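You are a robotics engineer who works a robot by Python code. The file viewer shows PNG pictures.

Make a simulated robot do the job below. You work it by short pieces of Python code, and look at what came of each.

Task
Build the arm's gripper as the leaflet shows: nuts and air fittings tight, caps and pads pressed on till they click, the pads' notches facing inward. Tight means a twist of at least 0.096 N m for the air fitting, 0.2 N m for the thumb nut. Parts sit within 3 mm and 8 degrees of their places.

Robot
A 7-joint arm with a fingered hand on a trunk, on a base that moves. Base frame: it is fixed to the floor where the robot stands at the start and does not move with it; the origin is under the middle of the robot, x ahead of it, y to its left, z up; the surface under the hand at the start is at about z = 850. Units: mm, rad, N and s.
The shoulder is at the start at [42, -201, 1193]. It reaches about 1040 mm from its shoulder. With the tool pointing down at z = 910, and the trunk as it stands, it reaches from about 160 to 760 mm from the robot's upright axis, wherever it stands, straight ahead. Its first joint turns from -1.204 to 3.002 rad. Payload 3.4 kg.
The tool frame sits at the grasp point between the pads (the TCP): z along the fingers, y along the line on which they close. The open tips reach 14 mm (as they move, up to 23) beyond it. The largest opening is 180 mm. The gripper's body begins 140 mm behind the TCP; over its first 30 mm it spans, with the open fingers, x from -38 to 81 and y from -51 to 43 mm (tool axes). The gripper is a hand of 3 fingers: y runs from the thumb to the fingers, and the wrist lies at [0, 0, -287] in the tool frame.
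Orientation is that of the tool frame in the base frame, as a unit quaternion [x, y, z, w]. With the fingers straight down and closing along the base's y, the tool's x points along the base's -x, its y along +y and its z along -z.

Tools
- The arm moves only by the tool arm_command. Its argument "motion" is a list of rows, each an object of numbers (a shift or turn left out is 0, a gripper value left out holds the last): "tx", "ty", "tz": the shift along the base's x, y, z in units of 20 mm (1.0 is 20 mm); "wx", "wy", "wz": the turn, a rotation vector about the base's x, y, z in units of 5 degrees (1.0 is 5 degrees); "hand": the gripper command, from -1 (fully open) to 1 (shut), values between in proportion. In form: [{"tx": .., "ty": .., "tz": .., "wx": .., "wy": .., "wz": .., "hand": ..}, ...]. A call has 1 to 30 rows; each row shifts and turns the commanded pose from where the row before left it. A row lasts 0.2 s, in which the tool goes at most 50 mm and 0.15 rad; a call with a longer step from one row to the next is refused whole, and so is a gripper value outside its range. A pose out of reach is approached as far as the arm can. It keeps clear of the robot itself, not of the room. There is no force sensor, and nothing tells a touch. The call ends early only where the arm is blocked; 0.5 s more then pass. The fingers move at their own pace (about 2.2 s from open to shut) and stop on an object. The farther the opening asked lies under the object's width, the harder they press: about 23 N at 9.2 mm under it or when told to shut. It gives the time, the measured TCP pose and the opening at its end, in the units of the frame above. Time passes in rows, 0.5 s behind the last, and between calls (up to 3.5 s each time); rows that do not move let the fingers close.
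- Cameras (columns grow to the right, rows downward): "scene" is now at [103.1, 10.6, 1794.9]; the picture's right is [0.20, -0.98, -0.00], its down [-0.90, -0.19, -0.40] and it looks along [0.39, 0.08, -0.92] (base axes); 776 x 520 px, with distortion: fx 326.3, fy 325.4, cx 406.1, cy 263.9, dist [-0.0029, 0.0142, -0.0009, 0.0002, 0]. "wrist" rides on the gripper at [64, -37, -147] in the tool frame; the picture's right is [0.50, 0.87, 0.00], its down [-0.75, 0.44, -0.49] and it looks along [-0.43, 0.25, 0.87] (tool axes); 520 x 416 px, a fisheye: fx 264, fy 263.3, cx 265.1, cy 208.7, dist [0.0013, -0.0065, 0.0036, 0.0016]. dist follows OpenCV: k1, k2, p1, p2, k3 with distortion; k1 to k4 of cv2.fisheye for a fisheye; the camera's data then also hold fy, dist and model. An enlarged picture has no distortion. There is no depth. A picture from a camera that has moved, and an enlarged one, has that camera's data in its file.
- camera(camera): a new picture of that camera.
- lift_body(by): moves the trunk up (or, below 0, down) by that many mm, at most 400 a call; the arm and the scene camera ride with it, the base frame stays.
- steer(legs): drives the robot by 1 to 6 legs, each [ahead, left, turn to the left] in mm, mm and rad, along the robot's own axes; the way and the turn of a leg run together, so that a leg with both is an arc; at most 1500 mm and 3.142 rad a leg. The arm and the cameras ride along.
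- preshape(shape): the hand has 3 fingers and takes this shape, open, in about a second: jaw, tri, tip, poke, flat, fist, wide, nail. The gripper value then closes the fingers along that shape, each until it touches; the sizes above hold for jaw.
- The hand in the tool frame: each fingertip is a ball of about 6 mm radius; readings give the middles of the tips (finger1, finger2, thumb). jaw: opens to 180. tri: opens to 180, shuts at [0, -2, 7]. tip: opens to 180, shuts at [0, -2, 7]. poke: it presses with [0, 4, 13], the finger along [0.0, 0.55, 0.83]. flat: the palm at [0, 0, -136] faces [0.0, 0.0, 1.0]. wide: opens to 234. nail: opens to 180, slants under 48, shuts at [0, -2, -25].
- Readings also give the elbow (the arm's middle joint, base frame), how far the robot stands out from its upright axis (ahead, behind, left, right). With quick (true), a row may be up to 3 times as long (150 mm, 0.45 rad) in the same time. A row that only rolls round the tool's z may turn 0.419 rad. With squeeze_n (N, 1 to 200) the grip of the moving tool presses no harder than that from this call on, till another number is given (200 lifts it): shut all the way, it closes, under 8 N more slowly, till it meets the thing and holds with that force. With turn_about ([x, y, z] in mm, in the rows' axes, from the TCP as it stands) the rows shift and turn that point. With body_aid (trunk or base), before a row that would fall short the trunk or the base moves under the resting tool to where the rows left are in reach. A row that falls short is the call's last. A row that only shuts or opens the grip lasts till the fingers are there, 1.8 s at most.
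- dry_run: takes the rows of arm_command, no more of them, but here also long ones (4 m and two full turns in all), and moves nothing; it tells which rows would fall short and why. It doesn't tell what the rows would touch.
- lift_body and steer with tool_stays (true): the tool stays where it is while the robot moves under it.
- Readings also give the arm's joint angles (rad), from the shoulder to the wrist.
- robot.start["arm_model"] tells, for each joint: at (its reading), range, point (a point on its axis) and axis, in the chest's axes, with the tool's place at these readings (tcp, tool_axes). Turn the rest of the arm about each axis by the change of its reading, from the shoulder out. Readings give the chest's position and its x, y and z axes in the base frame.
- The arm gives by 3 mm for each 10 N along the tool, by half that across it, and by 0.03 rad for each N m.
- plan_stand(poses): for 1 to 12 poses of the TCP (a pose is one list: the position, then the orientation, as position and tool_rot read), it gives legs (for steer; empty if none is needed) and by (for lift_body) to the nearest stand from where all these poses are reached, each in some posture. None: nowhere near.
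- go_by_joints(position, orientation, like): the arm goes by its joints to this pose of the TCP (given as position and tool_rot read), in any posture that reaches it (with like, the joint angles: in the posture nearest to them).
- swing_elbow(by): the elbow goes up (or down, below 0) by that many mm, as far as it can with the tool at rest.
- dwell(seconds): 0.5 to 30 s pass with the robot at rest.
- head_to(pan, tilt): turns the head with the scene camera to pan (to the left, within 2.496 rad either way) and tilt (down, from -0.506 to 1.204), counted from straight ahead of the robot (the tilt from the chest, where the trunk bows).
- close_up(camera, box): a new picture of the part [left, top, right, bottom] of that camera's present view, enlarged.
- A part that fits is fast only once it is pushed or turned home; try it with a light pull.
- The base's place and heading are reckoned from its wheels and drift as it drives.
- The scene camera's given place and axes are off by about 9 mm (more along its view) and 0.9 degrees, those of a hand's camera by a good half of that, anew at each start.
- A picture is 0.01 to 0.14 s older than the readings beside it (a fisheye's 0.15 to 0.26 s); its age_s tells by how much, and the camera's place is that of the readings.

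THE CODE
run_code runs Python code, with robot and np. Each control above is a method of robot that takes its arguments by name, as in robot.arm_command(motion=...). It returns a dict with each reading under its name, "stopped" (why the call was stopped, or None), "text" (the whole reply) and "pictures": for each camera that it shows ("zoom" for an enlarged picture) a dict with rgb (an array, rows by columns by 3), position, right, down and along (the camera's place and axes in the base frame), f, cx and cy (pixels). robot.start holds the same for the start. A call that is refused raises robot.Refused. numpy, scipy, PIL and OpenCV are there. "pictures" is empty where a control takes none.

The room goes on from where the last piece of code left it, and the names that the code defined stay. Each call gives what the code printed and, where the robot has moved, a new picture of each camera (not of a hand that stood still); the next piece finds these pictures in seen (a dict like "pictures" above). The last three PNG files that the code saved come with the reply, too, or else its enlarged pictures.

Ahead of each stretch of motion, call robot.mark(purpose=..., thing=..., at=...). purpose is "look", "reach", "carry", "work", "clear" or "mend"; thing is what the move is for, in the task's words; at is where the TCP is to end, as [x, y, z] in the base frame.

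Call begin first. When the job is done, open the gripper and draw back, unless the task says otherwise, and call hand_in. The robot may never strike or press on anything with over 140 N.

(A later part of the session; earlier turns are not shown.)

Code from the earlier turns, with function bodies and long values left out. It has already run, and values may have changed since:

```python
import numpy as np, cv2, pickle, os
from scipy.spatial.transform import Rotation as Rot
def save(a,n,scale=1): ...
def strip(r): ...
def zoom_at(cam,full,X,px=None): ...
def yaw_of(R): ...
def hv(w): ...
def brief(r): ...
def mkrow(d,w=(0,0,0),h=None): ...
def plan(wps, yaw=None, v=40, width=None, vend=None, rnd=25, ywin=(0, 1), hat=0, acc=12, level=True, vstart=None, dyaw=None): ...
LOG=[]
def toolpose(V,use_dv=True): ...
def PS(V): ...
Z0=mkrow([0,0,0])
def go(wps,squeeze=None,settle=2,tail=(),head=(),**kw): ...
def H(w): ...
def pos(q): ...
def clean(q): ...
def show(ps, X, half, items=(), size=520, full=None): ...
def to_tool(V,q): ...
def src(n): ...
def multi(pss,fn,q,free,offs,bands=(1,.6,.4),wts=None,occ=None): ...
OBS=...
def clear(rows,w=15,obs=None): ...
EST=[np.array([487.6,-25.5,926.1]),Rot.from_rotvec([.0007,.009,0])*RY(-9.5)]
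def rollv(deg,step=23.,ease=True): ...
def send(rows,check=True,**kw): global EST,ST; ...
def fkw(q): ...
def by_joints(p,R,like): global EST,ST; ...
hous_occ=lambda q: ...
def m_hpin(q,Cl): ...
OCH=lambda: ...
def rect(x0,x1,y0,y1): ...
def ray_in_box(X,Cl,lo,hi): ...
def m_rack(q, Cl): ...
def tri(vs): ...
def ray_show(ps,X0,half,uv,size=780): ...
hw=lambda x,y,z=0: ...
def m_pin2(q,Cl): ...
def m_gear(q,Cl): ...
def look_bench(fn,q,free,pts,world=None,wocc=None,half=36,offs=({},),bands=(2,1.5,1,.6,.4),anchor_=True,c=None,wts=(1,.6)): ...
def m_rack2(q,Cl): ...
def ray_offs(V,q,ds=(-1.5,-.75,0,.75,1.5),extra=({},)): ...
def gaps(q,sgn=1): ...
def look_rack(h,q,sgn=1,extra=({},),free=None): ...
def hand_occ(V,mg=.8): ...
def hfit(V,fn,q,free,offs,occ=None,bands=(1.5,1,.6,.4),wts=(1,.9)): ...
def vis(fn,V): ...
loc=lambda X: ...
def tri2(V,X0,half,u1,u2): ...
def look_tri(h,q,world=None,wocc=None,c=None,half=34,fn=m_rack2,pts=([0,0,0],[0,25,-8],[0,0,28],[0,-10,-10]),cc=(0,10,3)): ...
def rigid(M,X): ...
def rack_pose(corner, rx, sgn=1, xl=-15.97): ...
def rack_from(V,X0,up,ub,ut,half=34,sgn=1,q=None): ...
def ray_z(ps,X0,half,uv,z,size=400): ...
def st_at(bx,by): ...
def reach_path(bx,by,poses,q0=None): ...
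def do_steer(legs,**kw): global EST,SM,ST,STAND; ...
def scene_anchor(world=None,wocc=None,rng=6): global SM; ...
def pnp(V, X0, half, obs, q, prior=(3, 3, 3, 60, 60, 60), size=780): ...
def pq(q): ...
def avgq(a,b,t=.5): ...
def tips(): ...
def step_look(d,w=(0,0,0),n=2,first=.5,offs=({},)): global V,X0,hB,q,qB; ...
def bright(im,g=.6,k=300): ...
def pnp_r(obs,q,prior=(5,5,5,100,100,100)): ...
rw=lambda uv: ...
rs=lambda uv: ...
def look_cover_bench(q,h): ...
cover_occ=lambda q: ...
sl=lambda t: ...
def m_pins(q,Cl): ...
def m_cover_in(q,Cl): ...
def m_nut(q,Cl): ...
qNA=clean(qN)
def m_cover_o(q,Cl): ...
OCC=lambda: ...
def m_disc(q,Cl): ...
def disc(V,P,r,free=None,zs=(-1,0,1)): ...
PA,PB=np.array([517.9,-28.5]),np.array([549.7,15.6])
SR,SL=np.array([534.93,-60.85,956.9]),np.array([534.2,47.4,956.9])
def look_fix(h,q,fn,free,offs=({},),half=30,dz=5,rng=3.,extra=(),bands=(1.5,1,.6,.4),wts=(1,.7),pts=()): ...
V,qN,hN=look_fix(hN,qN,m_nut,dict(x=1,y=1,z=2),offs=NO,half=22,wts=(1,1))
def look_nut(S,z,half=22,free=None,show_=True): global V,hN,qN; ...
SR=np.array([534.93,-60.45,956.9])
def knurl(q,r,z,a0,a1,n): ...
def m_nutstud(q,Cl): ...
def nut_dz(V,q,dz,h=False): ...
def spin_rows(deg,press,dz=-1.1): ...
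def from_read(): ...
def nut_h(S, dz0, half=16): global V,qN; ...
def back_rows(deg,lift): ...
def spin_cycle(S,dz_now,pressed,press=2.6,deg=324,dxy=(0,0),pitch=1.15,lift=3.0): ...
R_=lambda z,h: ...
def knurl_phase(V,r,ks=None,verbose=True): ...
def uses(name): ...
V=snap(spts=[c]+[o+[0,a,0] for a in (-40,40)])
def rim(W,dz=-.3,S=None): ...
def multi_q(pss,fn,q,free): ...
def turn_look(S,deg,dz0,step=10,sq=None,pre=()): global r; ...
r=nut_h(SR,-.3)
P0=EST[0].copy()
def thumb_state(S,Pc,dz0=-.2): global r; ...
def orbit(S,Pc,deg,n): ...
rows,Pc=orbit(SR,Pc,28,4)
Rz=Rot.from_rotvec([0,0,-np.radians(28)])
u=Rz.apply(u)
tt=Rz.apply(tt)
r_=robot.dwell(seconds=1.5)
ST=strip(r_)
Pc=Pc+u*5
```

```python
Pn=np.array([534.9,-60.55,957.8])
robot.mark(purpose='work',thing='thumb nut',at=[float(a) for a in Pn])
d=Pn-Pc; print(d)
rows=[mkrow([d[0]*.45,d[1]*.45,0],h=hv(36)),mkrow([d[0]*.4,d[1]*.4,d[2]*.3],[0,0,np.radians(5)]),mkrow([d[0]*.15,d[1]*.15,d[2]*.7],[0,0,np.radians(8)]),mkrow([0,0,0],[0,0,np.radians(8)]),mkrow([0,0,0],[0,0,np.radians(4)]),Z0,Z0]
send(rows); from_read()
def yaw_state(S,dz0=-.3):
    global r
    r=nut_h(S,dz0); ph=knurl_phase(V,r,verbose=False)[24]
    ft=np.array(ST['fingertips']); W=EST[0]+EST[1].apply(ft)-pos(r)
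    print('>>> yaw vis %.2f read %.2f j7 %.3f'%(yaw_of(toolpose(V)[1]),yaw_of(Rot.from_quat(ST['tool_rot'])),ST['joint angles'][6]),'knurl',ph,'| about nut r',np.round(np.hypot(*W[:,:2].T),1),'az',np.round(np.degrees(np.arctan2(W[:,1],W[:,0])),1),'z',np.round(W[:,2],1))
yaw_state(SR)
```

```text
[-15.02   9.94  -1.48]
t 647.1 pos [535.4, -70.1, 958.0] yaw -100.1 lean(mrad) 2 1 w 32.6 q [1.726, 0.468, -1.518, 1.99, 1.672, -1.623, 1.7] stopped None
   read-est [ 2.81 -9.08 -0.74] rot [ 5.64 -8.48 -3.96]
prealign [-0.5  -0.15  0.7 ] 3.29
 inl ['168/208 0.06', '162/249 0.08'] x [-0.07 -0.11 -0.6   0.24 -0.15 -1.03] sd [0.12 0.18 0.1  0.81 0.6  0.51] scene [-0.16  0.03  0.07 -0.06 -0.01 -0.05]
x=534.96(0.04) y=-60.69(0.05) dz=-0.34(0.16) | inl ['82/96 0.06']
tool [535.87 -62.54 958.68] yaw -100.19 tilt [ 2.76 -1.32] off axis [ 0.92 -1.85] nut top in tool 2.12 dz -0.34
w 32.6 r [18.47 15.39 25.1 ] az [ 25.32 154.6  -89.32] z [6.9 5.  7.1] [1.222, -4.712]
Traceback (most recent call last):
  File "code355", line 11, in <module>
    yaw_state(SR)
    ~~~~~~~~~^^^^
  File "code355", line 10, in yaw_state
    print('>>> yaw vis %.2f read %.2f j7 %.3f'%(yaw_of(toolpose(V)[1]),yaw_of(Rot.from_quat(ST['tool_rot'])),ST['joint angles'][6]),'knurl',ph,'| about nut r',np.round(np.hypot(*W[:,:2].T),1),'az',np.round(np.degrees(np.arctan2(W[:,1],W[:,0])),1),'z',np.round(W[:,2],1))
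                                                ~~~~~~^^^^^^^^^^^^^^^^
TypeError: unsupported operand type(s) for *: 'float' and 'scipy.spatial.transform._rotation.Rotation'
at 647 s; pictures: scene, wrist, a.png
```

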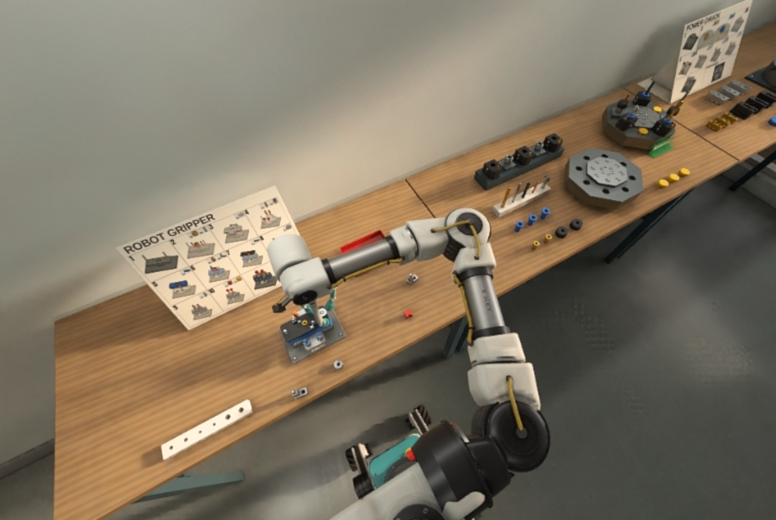

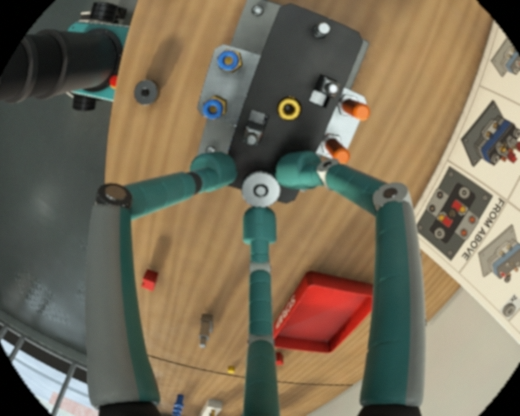

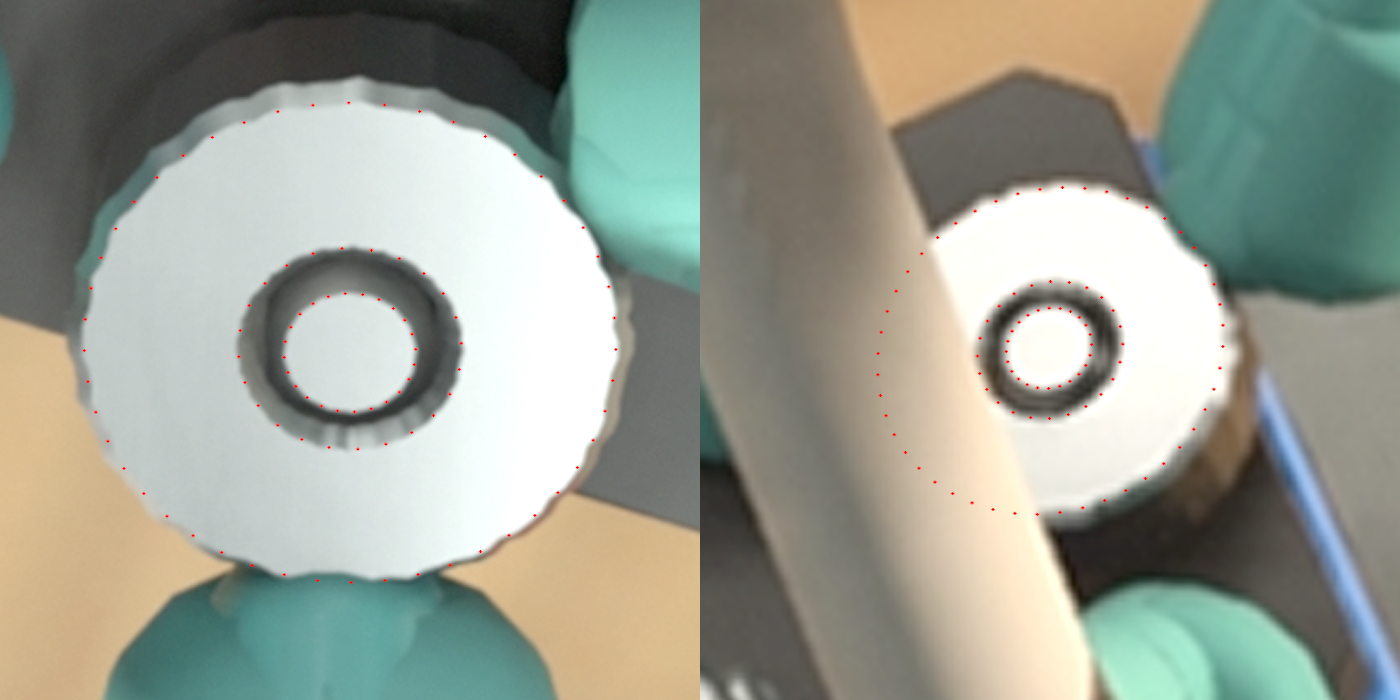

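```python
def yaw_state(S,dz0=-.3):
    global r
    r=nut_h(S,dz0); ph=knurl_phase(V,r,verbose=False)[24]
    ft=np.array(ST['fingertips']); W=EST[0]+EST[1].apply(ft)-pos(r)
    print('>>> yaw vis %.2f read %.2f j7 %.3f'%(yaw_of(EST[1]),yaw_of(Rot.from_quat(ST['tool_rot'])),ST['joint angles'][6]),'knurl',ph,'| about nut r',np.round(np.hypot(*W[:,:2].T),1),'az',np.round(np.degrees(np.arctan2(W[:,1],W[:,0])),1),'z',np.round(W[:,2],1))
r_=robot.dwell(seconds=1.0); ST=strip(r_); LOG.append(ST); brief(r_)
yaw_state(SR)
```

```text
t 648.1 pos [535.6, -70.1, 957.8] yaw -100.1 lean(mrad) 2 1 w 32.7 q [1.726, 0.466, -1.518, 1.99, 1.672, -1.623, 1.7] stopped None
prealign [-0.5  -0.15  0.7 ] 3.34
 inl ['167/205 0.06', '165/251 0.09'] x [ 0.01 -0.05 -0.5   0.32 -0.29 -1.1 ] sd [0.12 0.19 0.1  0.86 0.62 0.52] scene [ 0.01  0.08  0.08 -0.05 -0.02 -0.04]
x=534.96(0.03) y=-60.69(0.05) dz=-0.34(0.16) | inl ['79/96 0.06']
tool [536.18 -62.48 958.59] yaw -100.20 tilt [ 2.89 -1.6 ] off axis [ 1.22 -1.8 ] nut top in tool 2.03 dz -0.34
w 32.7 r [17.31 15.39 25.1 ] az [ 24.94 154.6  -89.32] z [5.8 5.  7.1] None
>>> yaw vis -100.20 read -100.14 j7 1.700 knurl (0.079, 2.81) | about nut r [16.7 17.4 23.6] az [ 47.9 -72.4 172.8] z [-3.8 -3.1 -5.1]
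at 648 s; pictures: scene, wrist, a.png
```

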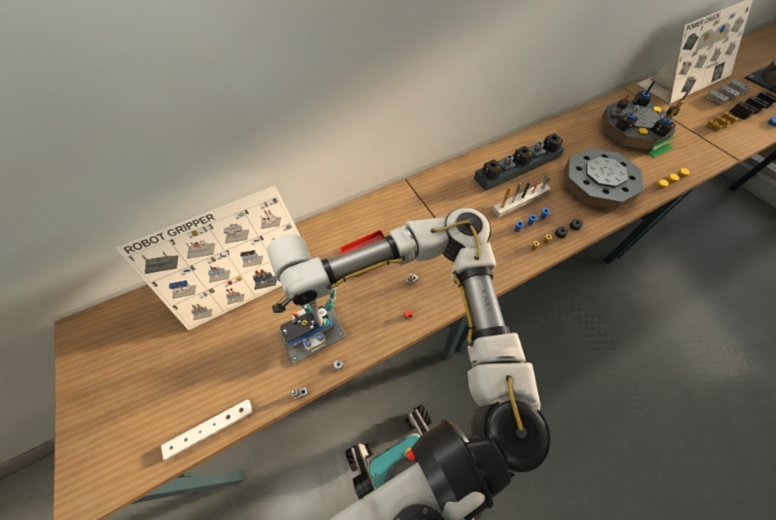

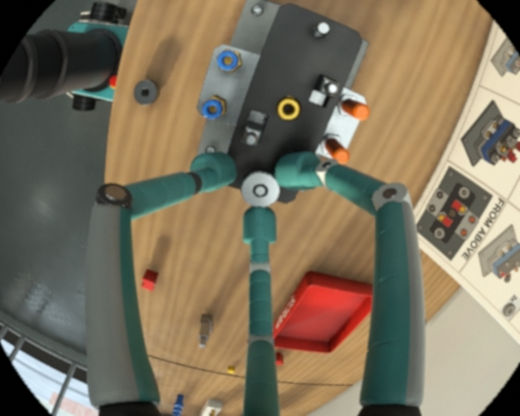

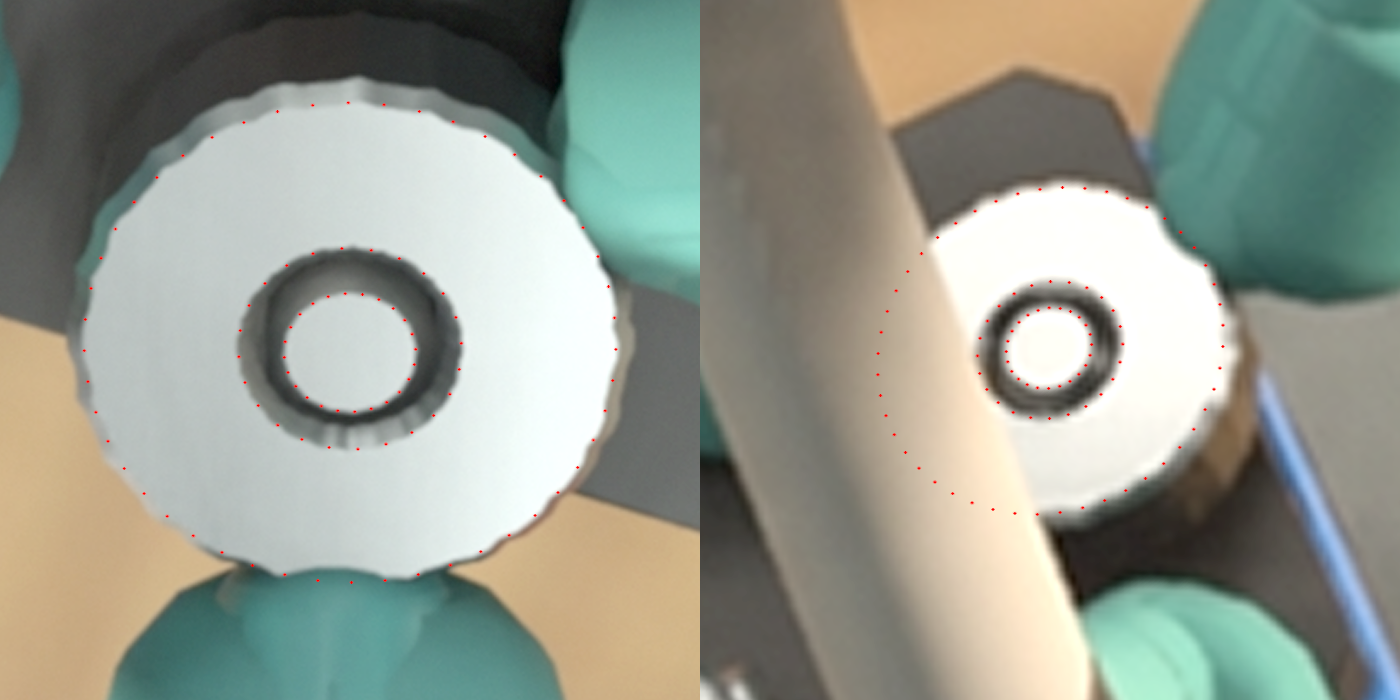

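```python
send([H(46),Z0]); yaw_state(SR)
```

```text
t 649.0 pos [534.6, -68.9, 958.8] yaw -100.1 lean(mrad) -1 2 w 46.2 q [1.724, 0.466, -1.518, 1.99, 1.674, -1.621, 1.702] stopped None
   read-est [-1.58 -6.42  0.21] rot [-1.36  2.89  1.08]
prealign [-0.85 -0.85 -0.7 ] 3.4
 inl ['166/211 0.07', '172/265 0.09'] x [-0.04  0.19 -0.3  -0.29 -0.39 -0.68] sd [0.12 0.18 0.1  0.82 0.64 0.54] scene [-0.03 -0.1   0.01 -0.08 -0.01 -0.01]
x=534.97(0.04) y=-60.80(0.04) dz=-0.08(0.15) | inl ['88/96 0.07']
tool [534.82 -61.82 958.43] yaw -100.20 tilt [ 3.98 -0.  ] off axis [-0.16 -1.01] nut top in tool 1.61 dz -0.08
w 46.2 r [29.67 28.28 29.2 ] az [ 30.37 149.63 -89.61] z [7.1 7.2 7. ] [1.222, -4.712]
>>> yaw vis -100.20 read -100.14 j7 1.702 knurl (0.092, 2.92) | about nut r [28.8 29.2 29.2] az [ 48.4 -70.8 171.4] z [-5.2 -5.5 -5.1]
at 649 s; pictures: scene, wrist, a.png
```

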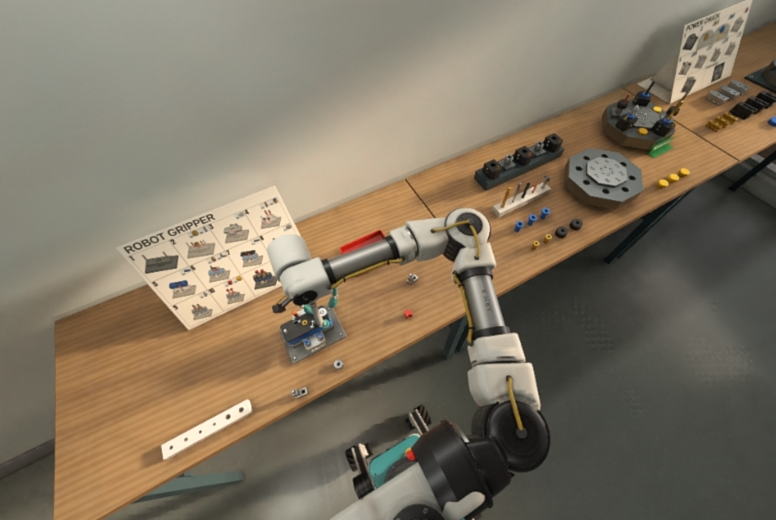

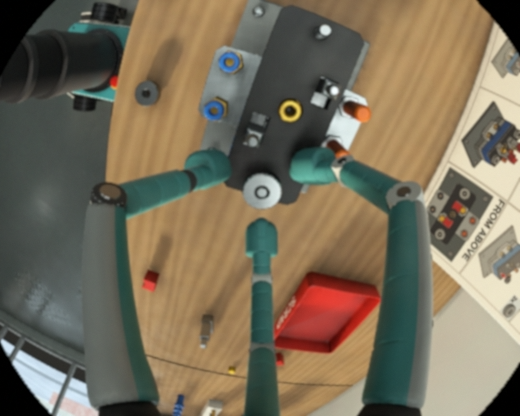

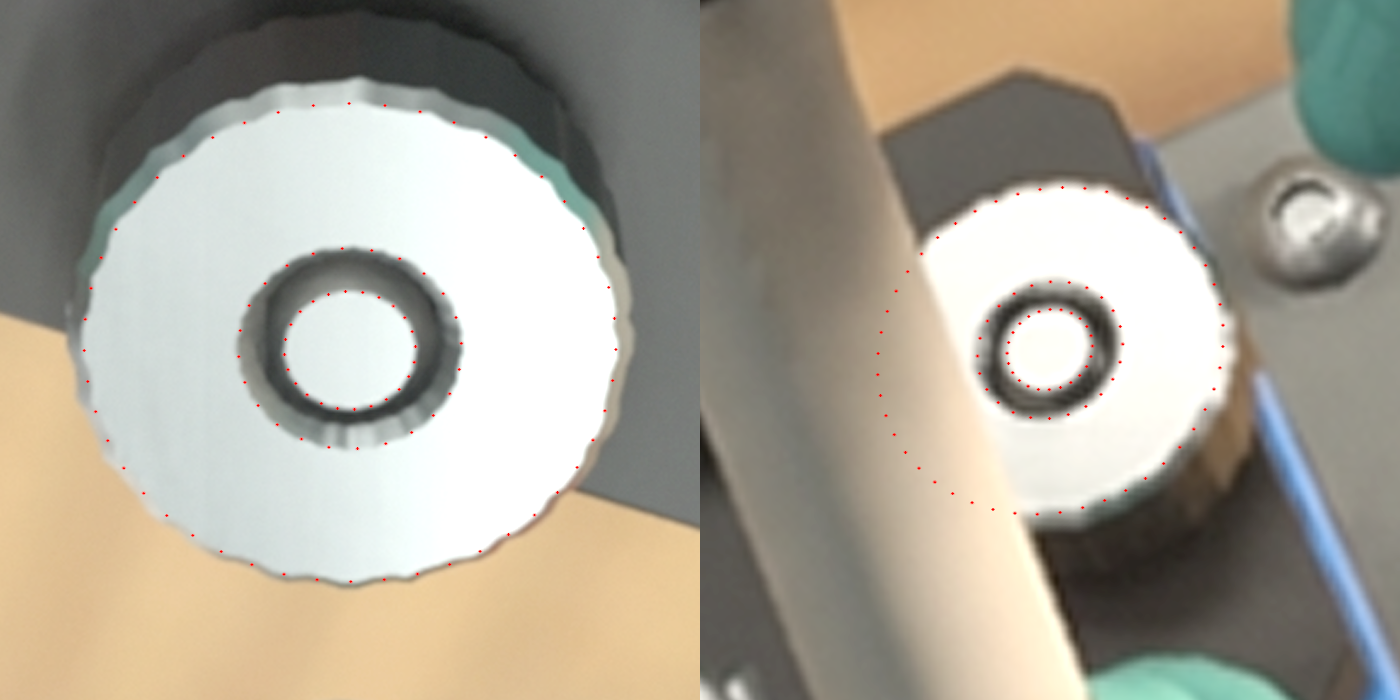

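```python
robot.mark(purpose='work',thing='thumb nut',at=[534.95,-60.7,957.7])
send([mkrow([.15,1.0,-.8],h=hv(30)),H(13),Z0],squeeze_n=200); yaw_state(SR)
```

```text
t 650.8 pos [532.7, -67.7, 956.6] yaw -100.1 lean(mrad) -1 2 w 22.9 q [1.723, 0.463, -1.52, 1.988, 1.67, -1.62, 1.703] stopped None
   read-est [-2.27 -6.88 -1.03] rot [-2.45  1.28  1.14]
prealign [ 0.9  -0.15  0.  ] 2.9
 inl ['173/213 0.06', '181/253 0.09'] x [-0.02  0.23 -0.45 -0.05 -1.01 -0.83] sd [0.12 0.18 0.11 0.8  0.62 0.5 ] scene [-0.    0.02  0.   -0.03 -0.   -0.06]
x=535.02(0.04) y=-60.39(0.05) dz=-0.33(0.15) | inl ['75/96 0.05']
tool [534.78 -59.84 956.78] yaw -100.20 tilt [0.91 0.46] off axis [-0.24  0.55] nut top in tool 0.21 dz -0.33
w 22.9 r [15.78 16.25 16.  ] az [ 30.47 145.53 -89.64] z [7.6 5.8 6.2] [1.222, -4.712]
>>> yaw vis -100.20 read -100.14 j7 1.703 knurl (0.082, 3.23) | about nut r [16.  15.7 16.3] az [ 51.3 -65.7 167.7] z [-7.4 -5.6 -6. ]
at 651 s; pictures: scene, wrist, a.png
```

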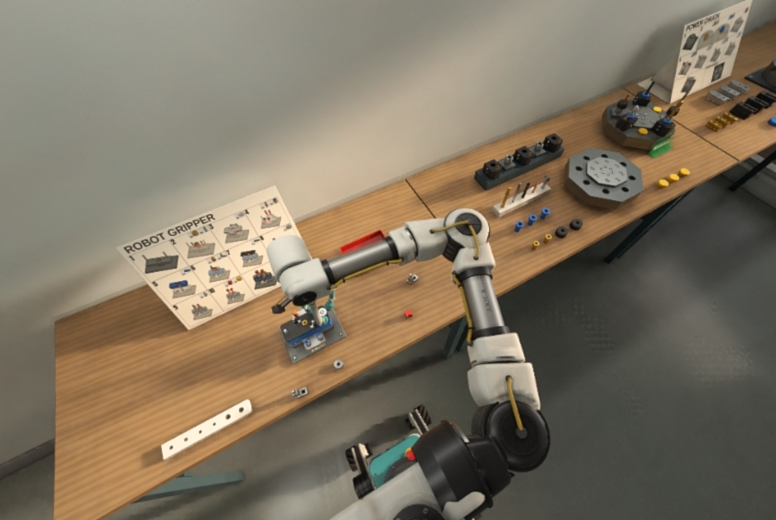

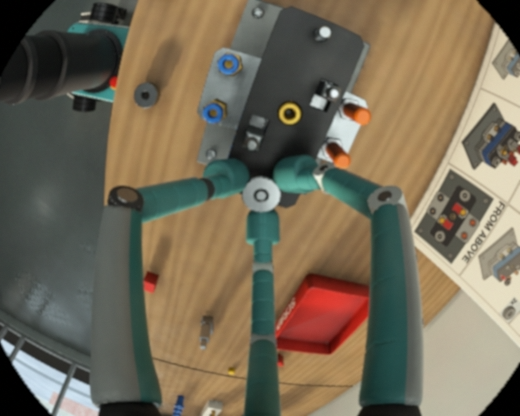

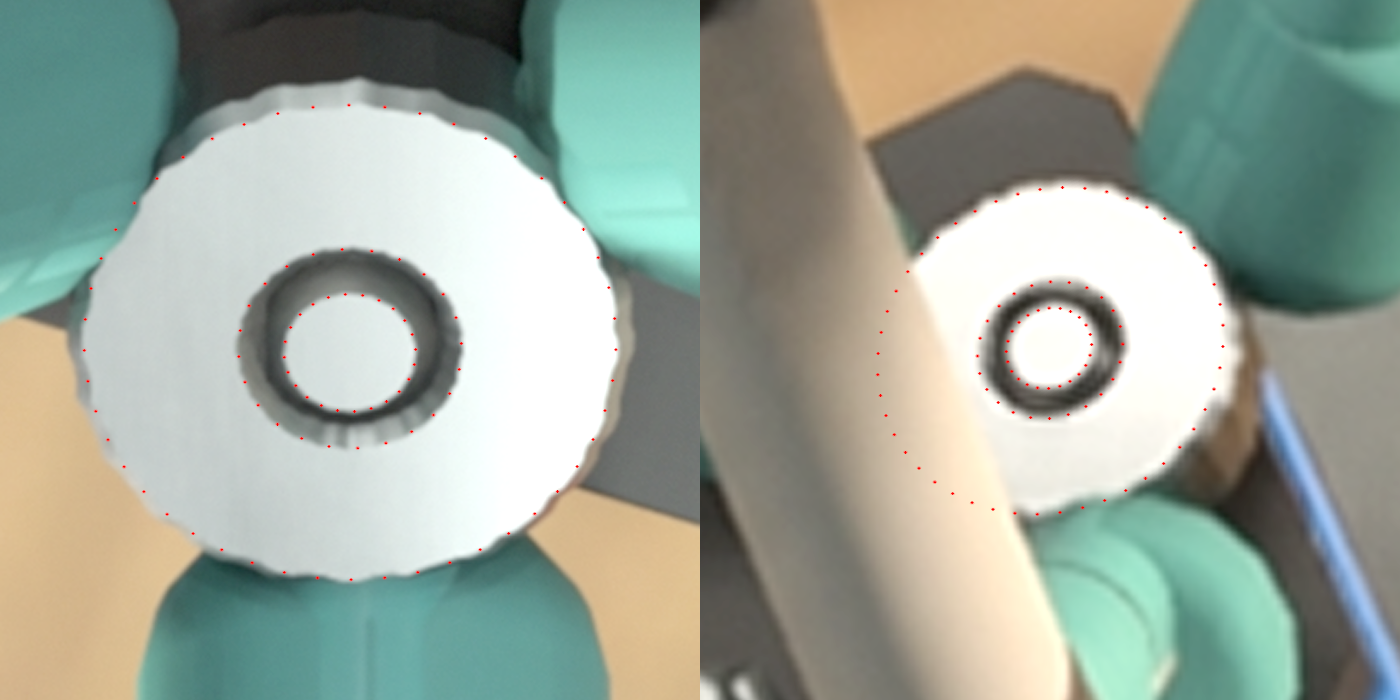

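```python
send(rollv(10,step=5)+[Z0,Z0]); yaw_state(SR)
```

```text
t 651.8 pos [534.6, -68.7, 957.4] yaw -109.8 lean(mrad) -5 4 w 22.4 q [1.724, 0.464, -1.52, 1.988, 1.674, -1.62, 1.871] stopped None
   read-est [-0.18 -8.86  0.62] rot [2.8  4.77 7.08]
prealign [-1.9  -0.15 -0.7 ] 2.66
 inl ['141/215 0.10', '179/259 0.08'] x [-0.01  0.06  0.03 -0.88 -0.81  2.36] sd [0.17 0.22 0.11 0.99 0.84 0.93] scene [ 0.03 -0.07  0.06 -0.05  0.01 -0.04]
x=534.69(0.04) y=-60.91(0.05) dz=-0.36(0.16) | inl ['73/96 0.06']
tool [534.09 -61.09 957.41] yaw -109.67 tilt [0.51 4.28] off axis [-0.6  -0.18] nut top in tool 0.87 dz -0.36
w 22.4 r [15.27 15.37 16.  ] az [ 18.32 141.34 -89.64] z [7.1 5.1 6.2] [1.047, -4.887]
>>> yaw vis -109.67 read -109.79 j7 1.871 knurl (0.061, 2.37) | about nut r [14.8 15.4 16.5] az [ 53.5 -73.4 161.3] z [-6.3 -4.3 -5.3]
at 652 s; pictures: scene, wrist, a.png
```

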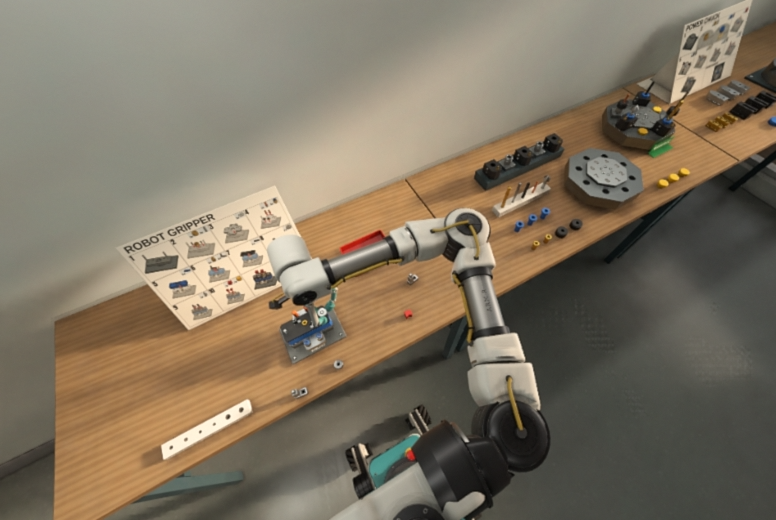

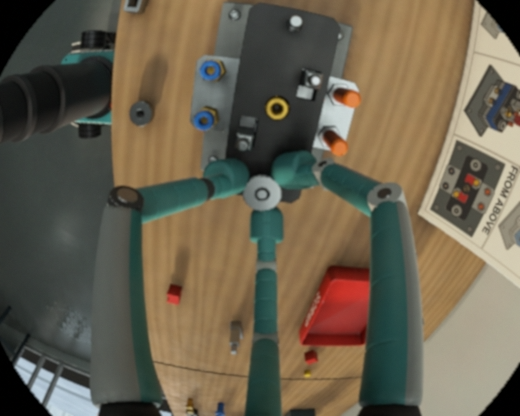

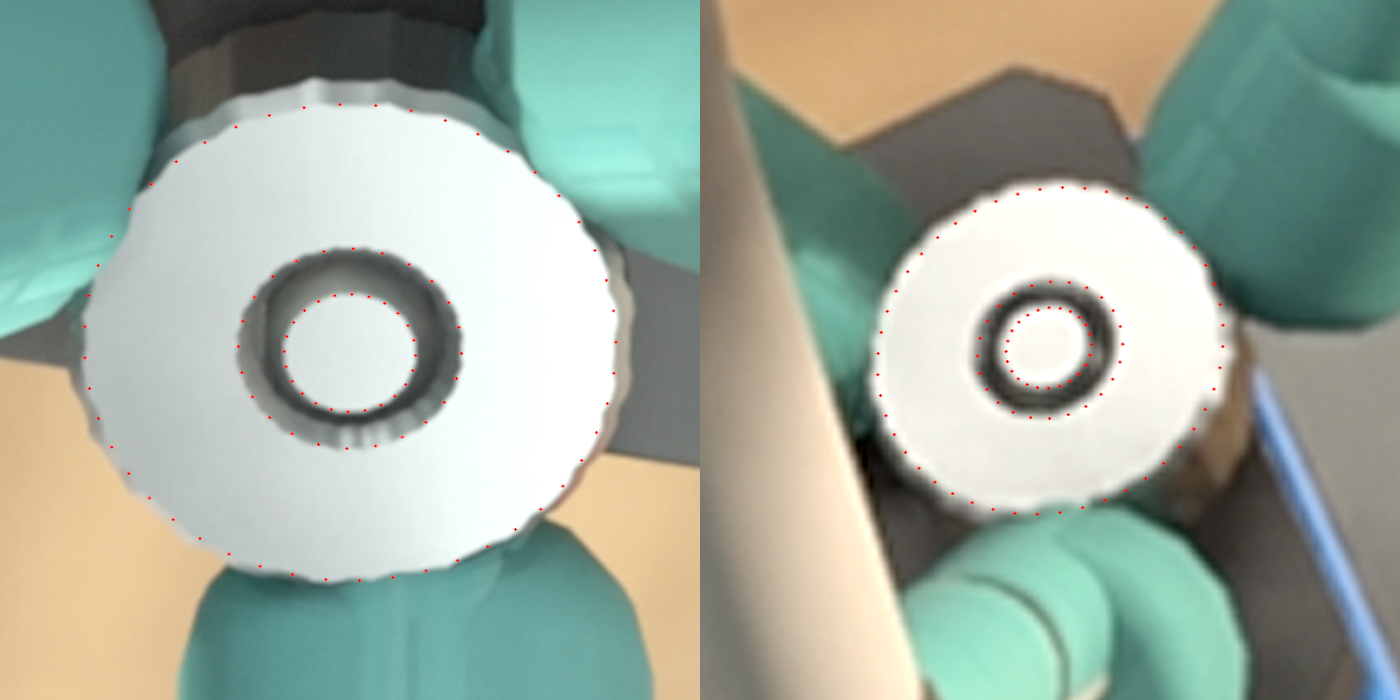

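```python
send(rollv(7,step=3.5)+[Z0]); yaw_state(SR)
```

```text
t 652.8 pos [534.0, -66.0, 956.8] yaw -116.8 lean(mrad) 0 0 w 21.9 q [1.744, 0.464, -1.538, 1.988, 1.682, -1.606, 1.99] stopped None
   read-est [-0.09 -4.91 -0.61] rot [-1.03 -4.18 -1.48]
prealign [-0.15 -1.55  0.  ] 2.97
 inl ['175/214 0.09', '177/257 0.08'] x [-0.39  0.08 -0.45 -0.59 -1.81  3.18] sd [0.12 0.17 0.11 0.82 0.59 0.53] scene [-0.09  0.04  0.03 -0.07 -0.02  0.01]
x=534.85(0.04) y=-60.77(0.05) dz=-0.33(0.16) | inl ['75/96 0.06']
tool [535.08 -59.75 957.  ] yaw -116.44 tilt [ 2.49 -2.3 ] off axis [0.23 1.02] nut top in tool 0.43 dz -0.33
w 21.9 r [15.05 17.05 16.  ] az [ 18.19 137.14 -89.64] z [6.4 6.2 6.2] [1.047, -4.887]
>>> yaw vis -116.44 read -116.75 j7 1.990 knurl (0.077, 1.87) | about nut r [16.  16.1 16.3] az [ 47.3 -71.7 149.6] z [-6.  -5.8 -5.8]
at 653 s; pictures: scene, wrist, a.png
```

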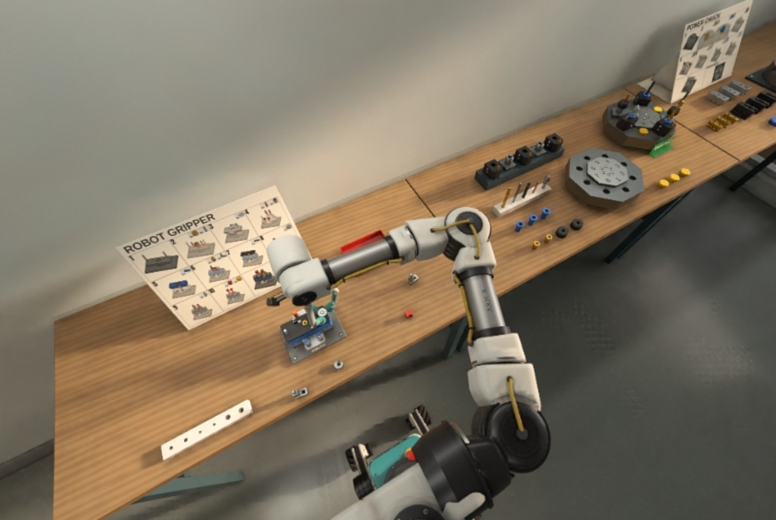

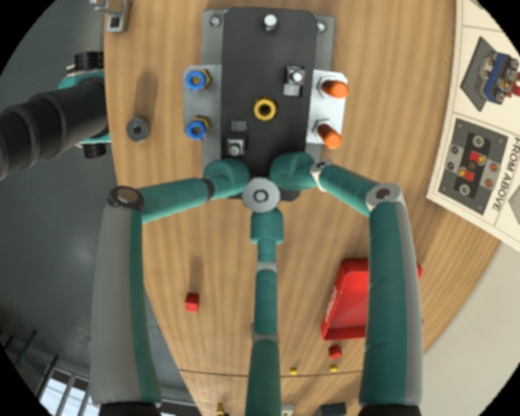

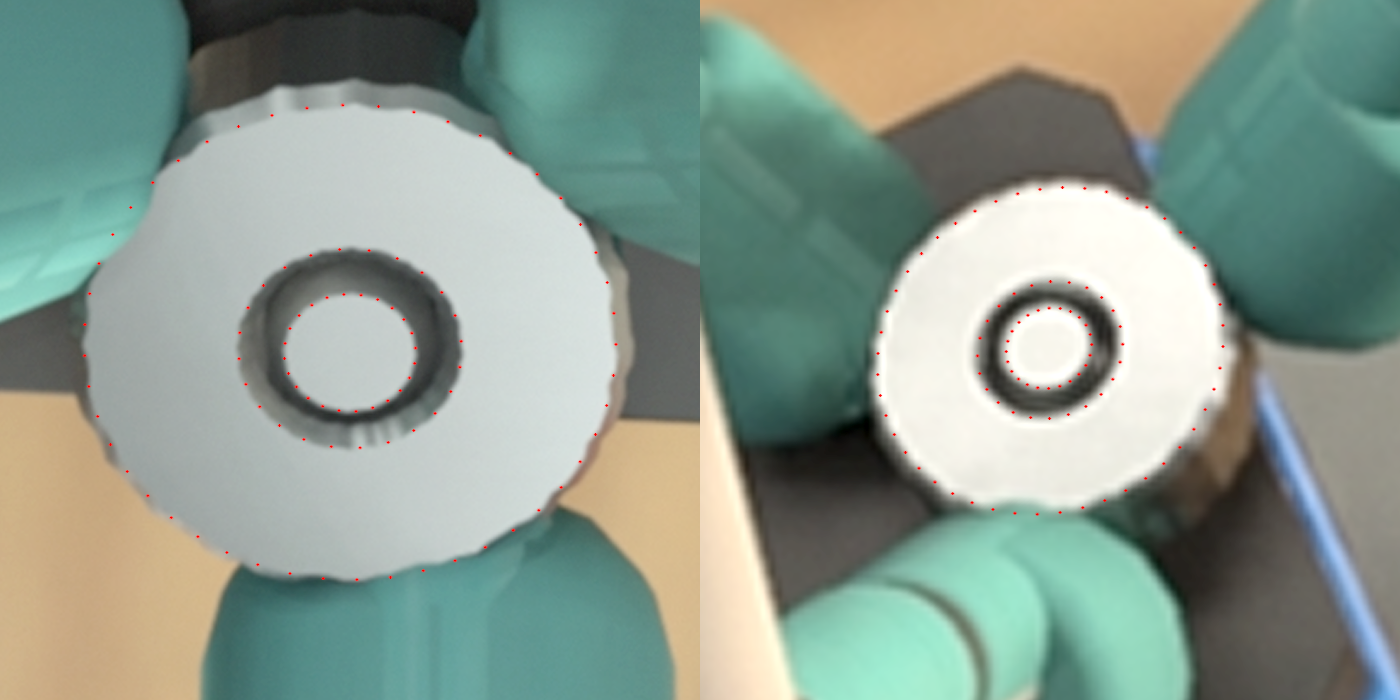

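```python
robot.mark(purpose='clear',thing='thumb nut',at=[535.,-60.5,957.5])
send([H(38),Z0]); yaw_state(SR)
```

```text
t 654.4 pos [533.9, -68.2, 956.9] yaw -116.8 lean(mrad) -1 2 w 38.5 q [1.745, 0.464, -1.536, 1.988, 1.684, -1.607, 1.993] stopped None
   read-est [-1.18 -8.45 -0.1 ] rot [-0.78  3.36 -6.56]
prealign [ 0.55 -0.15  0.7 ] 3.16
 inl ['173/207 0.08', '165/264 0.08'] x [-0.33  0.09 -0.37 -0.29 -1.53 -1.6 ] sd [0.14 0.19 0.1  0.86 0.77 0.61] scene [-0.03  0.1  -0.01 -0.06  0.   -0.02]
x=534.92(0.03) y=-60.81(0.05) dz=-0.11(0.15) | inl ['90/96 0.07']
tool [535.33 -60.5  957.86] yaw -116.89 tilt [ 3.28 -1.19] off axis [0.41 0.31] nut top in tool 1.07 dz -0.11
w 38.5 r [25.21 24.97 24.41] az [ 31.04 149.43 -88.59] z [6.7 7.2 7.5] [1.047, -4.887]
>>> yaw vis -116.89 read -116.82 j7 1.993 knurl (0.078, 2.76) | about nut r [25.7 24.7 24.2] az [ 32.2 -85.3 150.5] z [-5.4 -6.  -6.2]
at 654 s; pictures: scene, wrist, a.png
```

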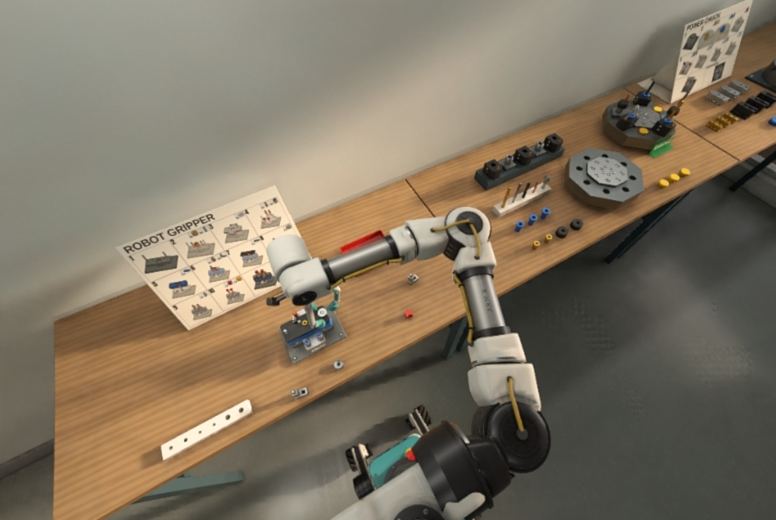

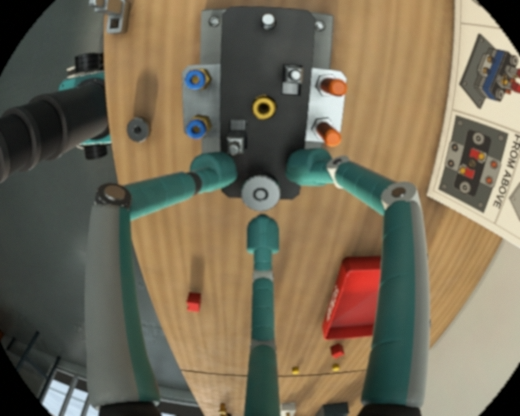

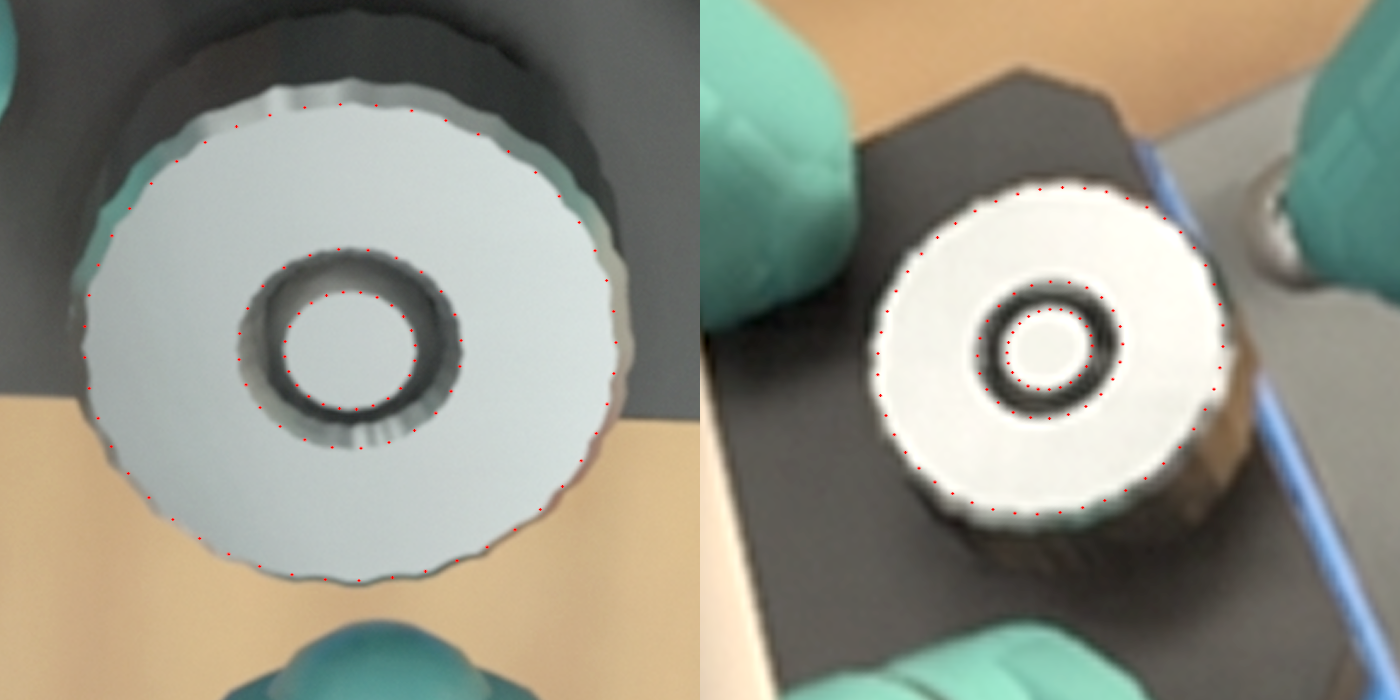

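```python
print(qNA, OBS)
c=pos(qNA); V['wz'].append(zoom_at('wrist',V['w'],c))
qn=multi([PS(V)],m_nut,{**qNA},dict(x=1,y=1),[dict(x=a,y=b) for a in (-2,0,2) for b in (-2,0,2)],bands=(1.5,1,.6))
save(show(PS(V),c,30,[(m_nut,qn)],600),'a.png')
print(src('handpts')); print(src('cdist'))
```

```text
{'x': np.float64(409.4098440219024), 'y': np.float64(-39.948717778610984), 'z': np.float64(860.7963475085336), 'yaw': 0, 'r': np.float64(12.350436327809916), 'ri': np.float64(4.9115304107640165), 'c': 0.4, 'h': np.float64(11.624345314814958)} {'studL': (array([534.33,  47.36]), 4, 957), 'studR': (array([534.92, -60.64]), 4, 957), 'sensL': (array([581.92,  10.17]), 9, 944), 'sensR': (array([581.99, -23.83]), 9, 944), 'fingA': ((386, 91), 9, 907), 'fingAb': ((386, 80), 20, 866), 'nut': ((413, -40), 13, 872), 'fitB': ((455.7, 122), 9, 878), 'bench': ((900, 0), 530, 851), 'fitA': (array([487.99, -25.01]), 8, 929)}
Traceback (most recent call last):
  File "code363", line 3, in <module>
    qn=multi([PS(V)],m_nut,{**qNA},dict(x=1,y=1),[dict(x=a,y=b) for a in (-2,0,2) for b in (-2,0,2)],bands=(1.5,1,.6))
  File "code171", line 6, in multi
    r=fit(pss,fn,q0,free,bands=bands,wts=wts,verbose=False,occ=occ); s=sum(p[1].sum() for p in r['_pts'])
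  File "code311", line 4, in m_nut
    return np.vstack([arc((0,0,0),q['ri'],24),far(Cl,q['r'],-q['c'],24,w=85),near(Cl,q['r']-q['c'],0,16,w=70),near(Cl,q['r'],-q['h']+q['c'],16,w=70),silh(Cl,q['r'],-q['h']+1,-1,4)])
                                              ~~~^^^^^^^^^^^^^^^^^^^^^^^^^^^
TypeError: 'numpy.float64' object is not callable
at 654 s; pictures: 5557_zoom.png
```

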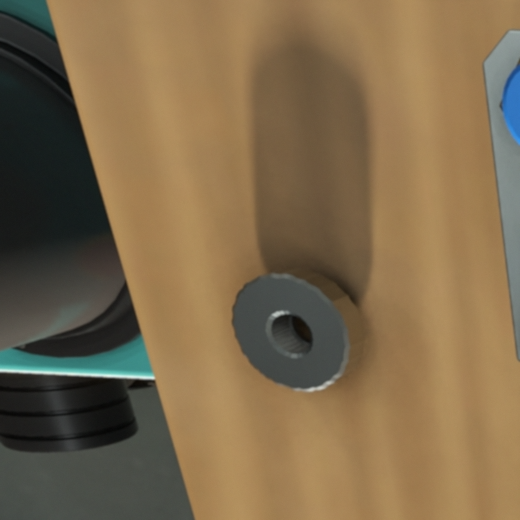

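```python
import linecache
used=set()
def az(Cl,c=(0,0)): return np.degrees(np.arctan2(Cl[1]-c[1],Cl[0]-c[0]))
qn0={**qN,'x':412,'y':-40,'z':864.7,'rx':0,'ry':0}
qn=multi([PS(V)],m_nut,qn0,dict(x=1,y=1),[dict(x=a,y=b) for a in (-4,-2,0,2,4) for b in (-2,0,2)],bands=(1.5,1,.6))
save(show(PS(V),pos(qn),30,[(m_nut,qn)],600),'a.png')
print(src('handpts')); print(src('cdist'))
```

```text
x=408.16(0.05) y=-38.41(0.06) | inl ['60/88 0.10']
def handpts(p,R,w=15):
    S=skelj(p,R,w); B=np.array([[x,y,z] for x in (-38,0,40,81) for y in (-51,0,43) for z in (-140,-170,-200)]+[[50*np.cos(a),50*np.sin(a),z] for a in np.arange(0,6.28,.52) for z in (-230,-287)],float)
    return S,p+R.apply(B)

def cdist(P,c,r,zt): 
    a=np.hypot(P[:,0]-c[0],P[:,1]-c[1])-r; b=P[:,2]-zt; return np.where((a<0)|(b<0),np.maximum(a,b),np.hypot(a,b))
at 654 s; pictures: a.png
```

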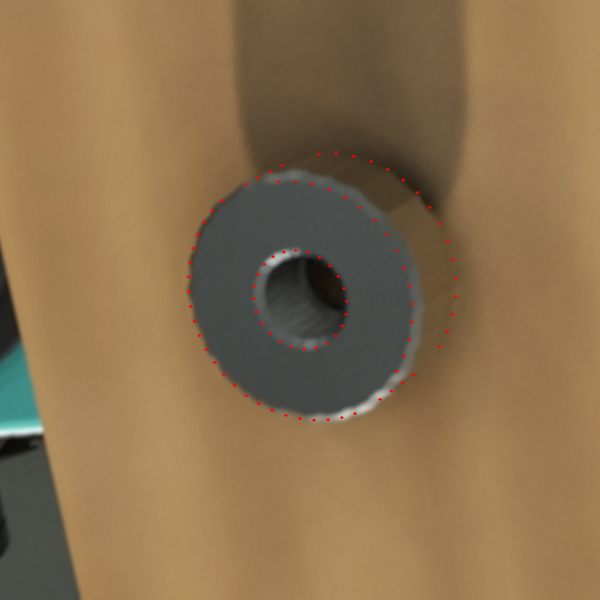

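```python
OBS={'studL':(SL[:2],4,957),'nutR':(SR[:2],13,957),'pinA':(PA[:2],7,965.5),'pinB':(PB[:2],7,965.5),'sensL':((581.9,10.2),9,944),'sensR':((582,-23.8),9,944),
 'fitA':((488,-25),8,929),'fitB':((487.7,11.5),8,929),'cov1':((534.7,-50),32,943),'cov2':((534.7,-6),32,943),'cov3':((534.7,38),32,943),'fingA':((386,91),9,907),'fingAb':((386,80),20,866),'bench':((900,0),530,851)}
g=np.array([408.2,-38.4,886.])
wps=[[EST[0][0]-2,EST[0][1],997],[430,-42,985],g+[0,0,35],g]
rows=plan(wps,dyaw=121,v=45,acc=14,rnd=30,ywin=(.13,.9),width=40,hat=.2); print(len(rows),clear(rows,40))
robot.mark(purpose='reach',thing='thumb nut',at=[408.2,-38.4,865.])
send(rows+[Z0]*2); from_read()
V,qn=look_bench(m_nut,qn,dict(x=1,y=1),[pos(qn)],anchor_=False,wts=(1,.01),half=30,offs=[dict(x=a,y=b) for a in (-2,0,2) for b in (-2,0,2)])
```

```text
20 {'studL': 69, 'nutR': 5, 'pinA': 6, 'pinB': 43, 'sensL': 42, 'sensR': 19, 'fitA': 20, 'fitB': 19, 'cov1': 6, 'cov2': 12, 'cov3': 44, 'fingA': 91, 'fingAb': 78, 'bench': 20}
t 659.3 pos [406.9, -45.7, 886.8] yaw 3.8 lean(mrad) -0 2 w 40.6 q [1.574, 0.45, -1.555, 2.34, 1.513, -1.607, 0.248] stopped None
   read-est [-1.3 -7.3  0.8] rot [ 2.    0.07 -5.73]
tool [408.  -37.9 887.4] yaw 3.83 tilt [-1.5  -0.59] vs est [ 0.  0. -0.]
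x=408.95(0.05) y=-37.89(0.06) | inl ['63/88 0.10', '4/88 0.16']
in tool [-0.94 -0.02 22.7 ]
at 659 s; pictures: scene, wrist, a.png
```

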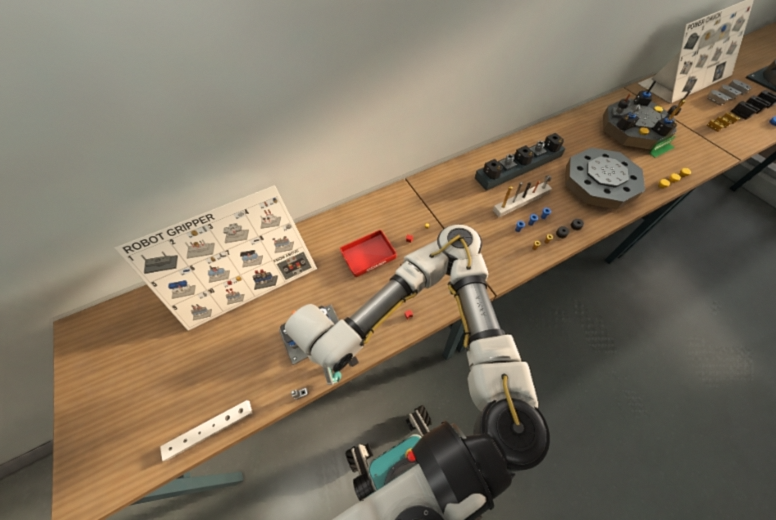

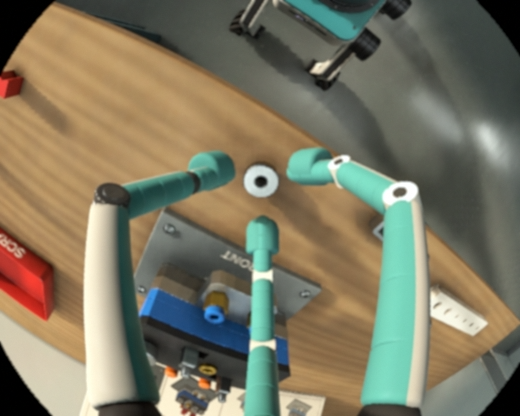

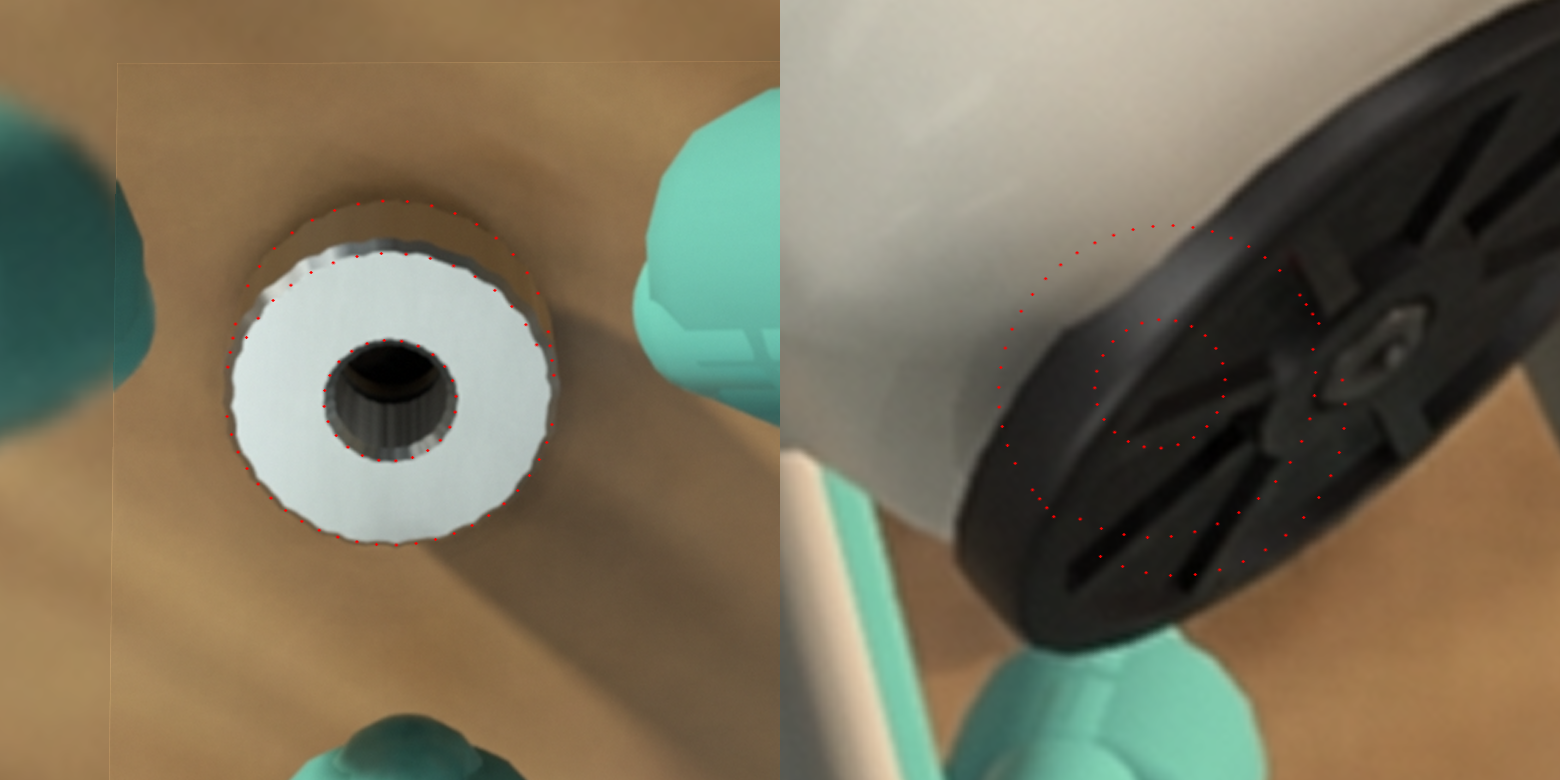

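```python
q_=clean(multi([PS(V)],m_nut,qn,dict(x=1,y=1,z=2),[{}],bands=(.8,.5,.35))); print(to_tool(V,q_)[0])
g=np.array([qn['x'],qn['y'],865.6])
go([g],v=12,acc=6,vend=2,settle=2,level=True); 
V,qn=look_bench(m_nut,qn,dict(x=1,y=1,z=2),[pos(qn)],anchor_=False,wts=(1,.01),half=30,offs=[dict(x=a,y=b) for a in (-1.5,0,1.5) for b in (-1.5,0,1.5)],bands=(1,.6,.4))
```

```text
x=409.26(0.21) y=-37.70(0.13) z=863.71(0.58) | inl ['67/88 0.11']
[-1.26  0.15 23.7 ]
t 660.7 pos [406.8, -45.4, 864.4] yaw 3.8 lean(mrad) -0 2 w 40.8 q [1.538, 0.454, -1.593, 2.334, 1.452, -1.588, 0.239] stopped None
   read-est [-2.15 -7.51 -1.2 ] rot [ 2.    0.07 -0.74]
tool [408.95 -37.89 865.6 ] yaw 3.80 tilt [2.86 0.25] vs est [0. 0. 0.]
x=409.29(0.22) y=-37.91(0.14) z=864.55(0.55) | inl ['66/88 0.10', '8/88 0.13']
in tool [-0.34 -0.05  1.05]
at 661 s; pictures: scene, wrist, a.png
```

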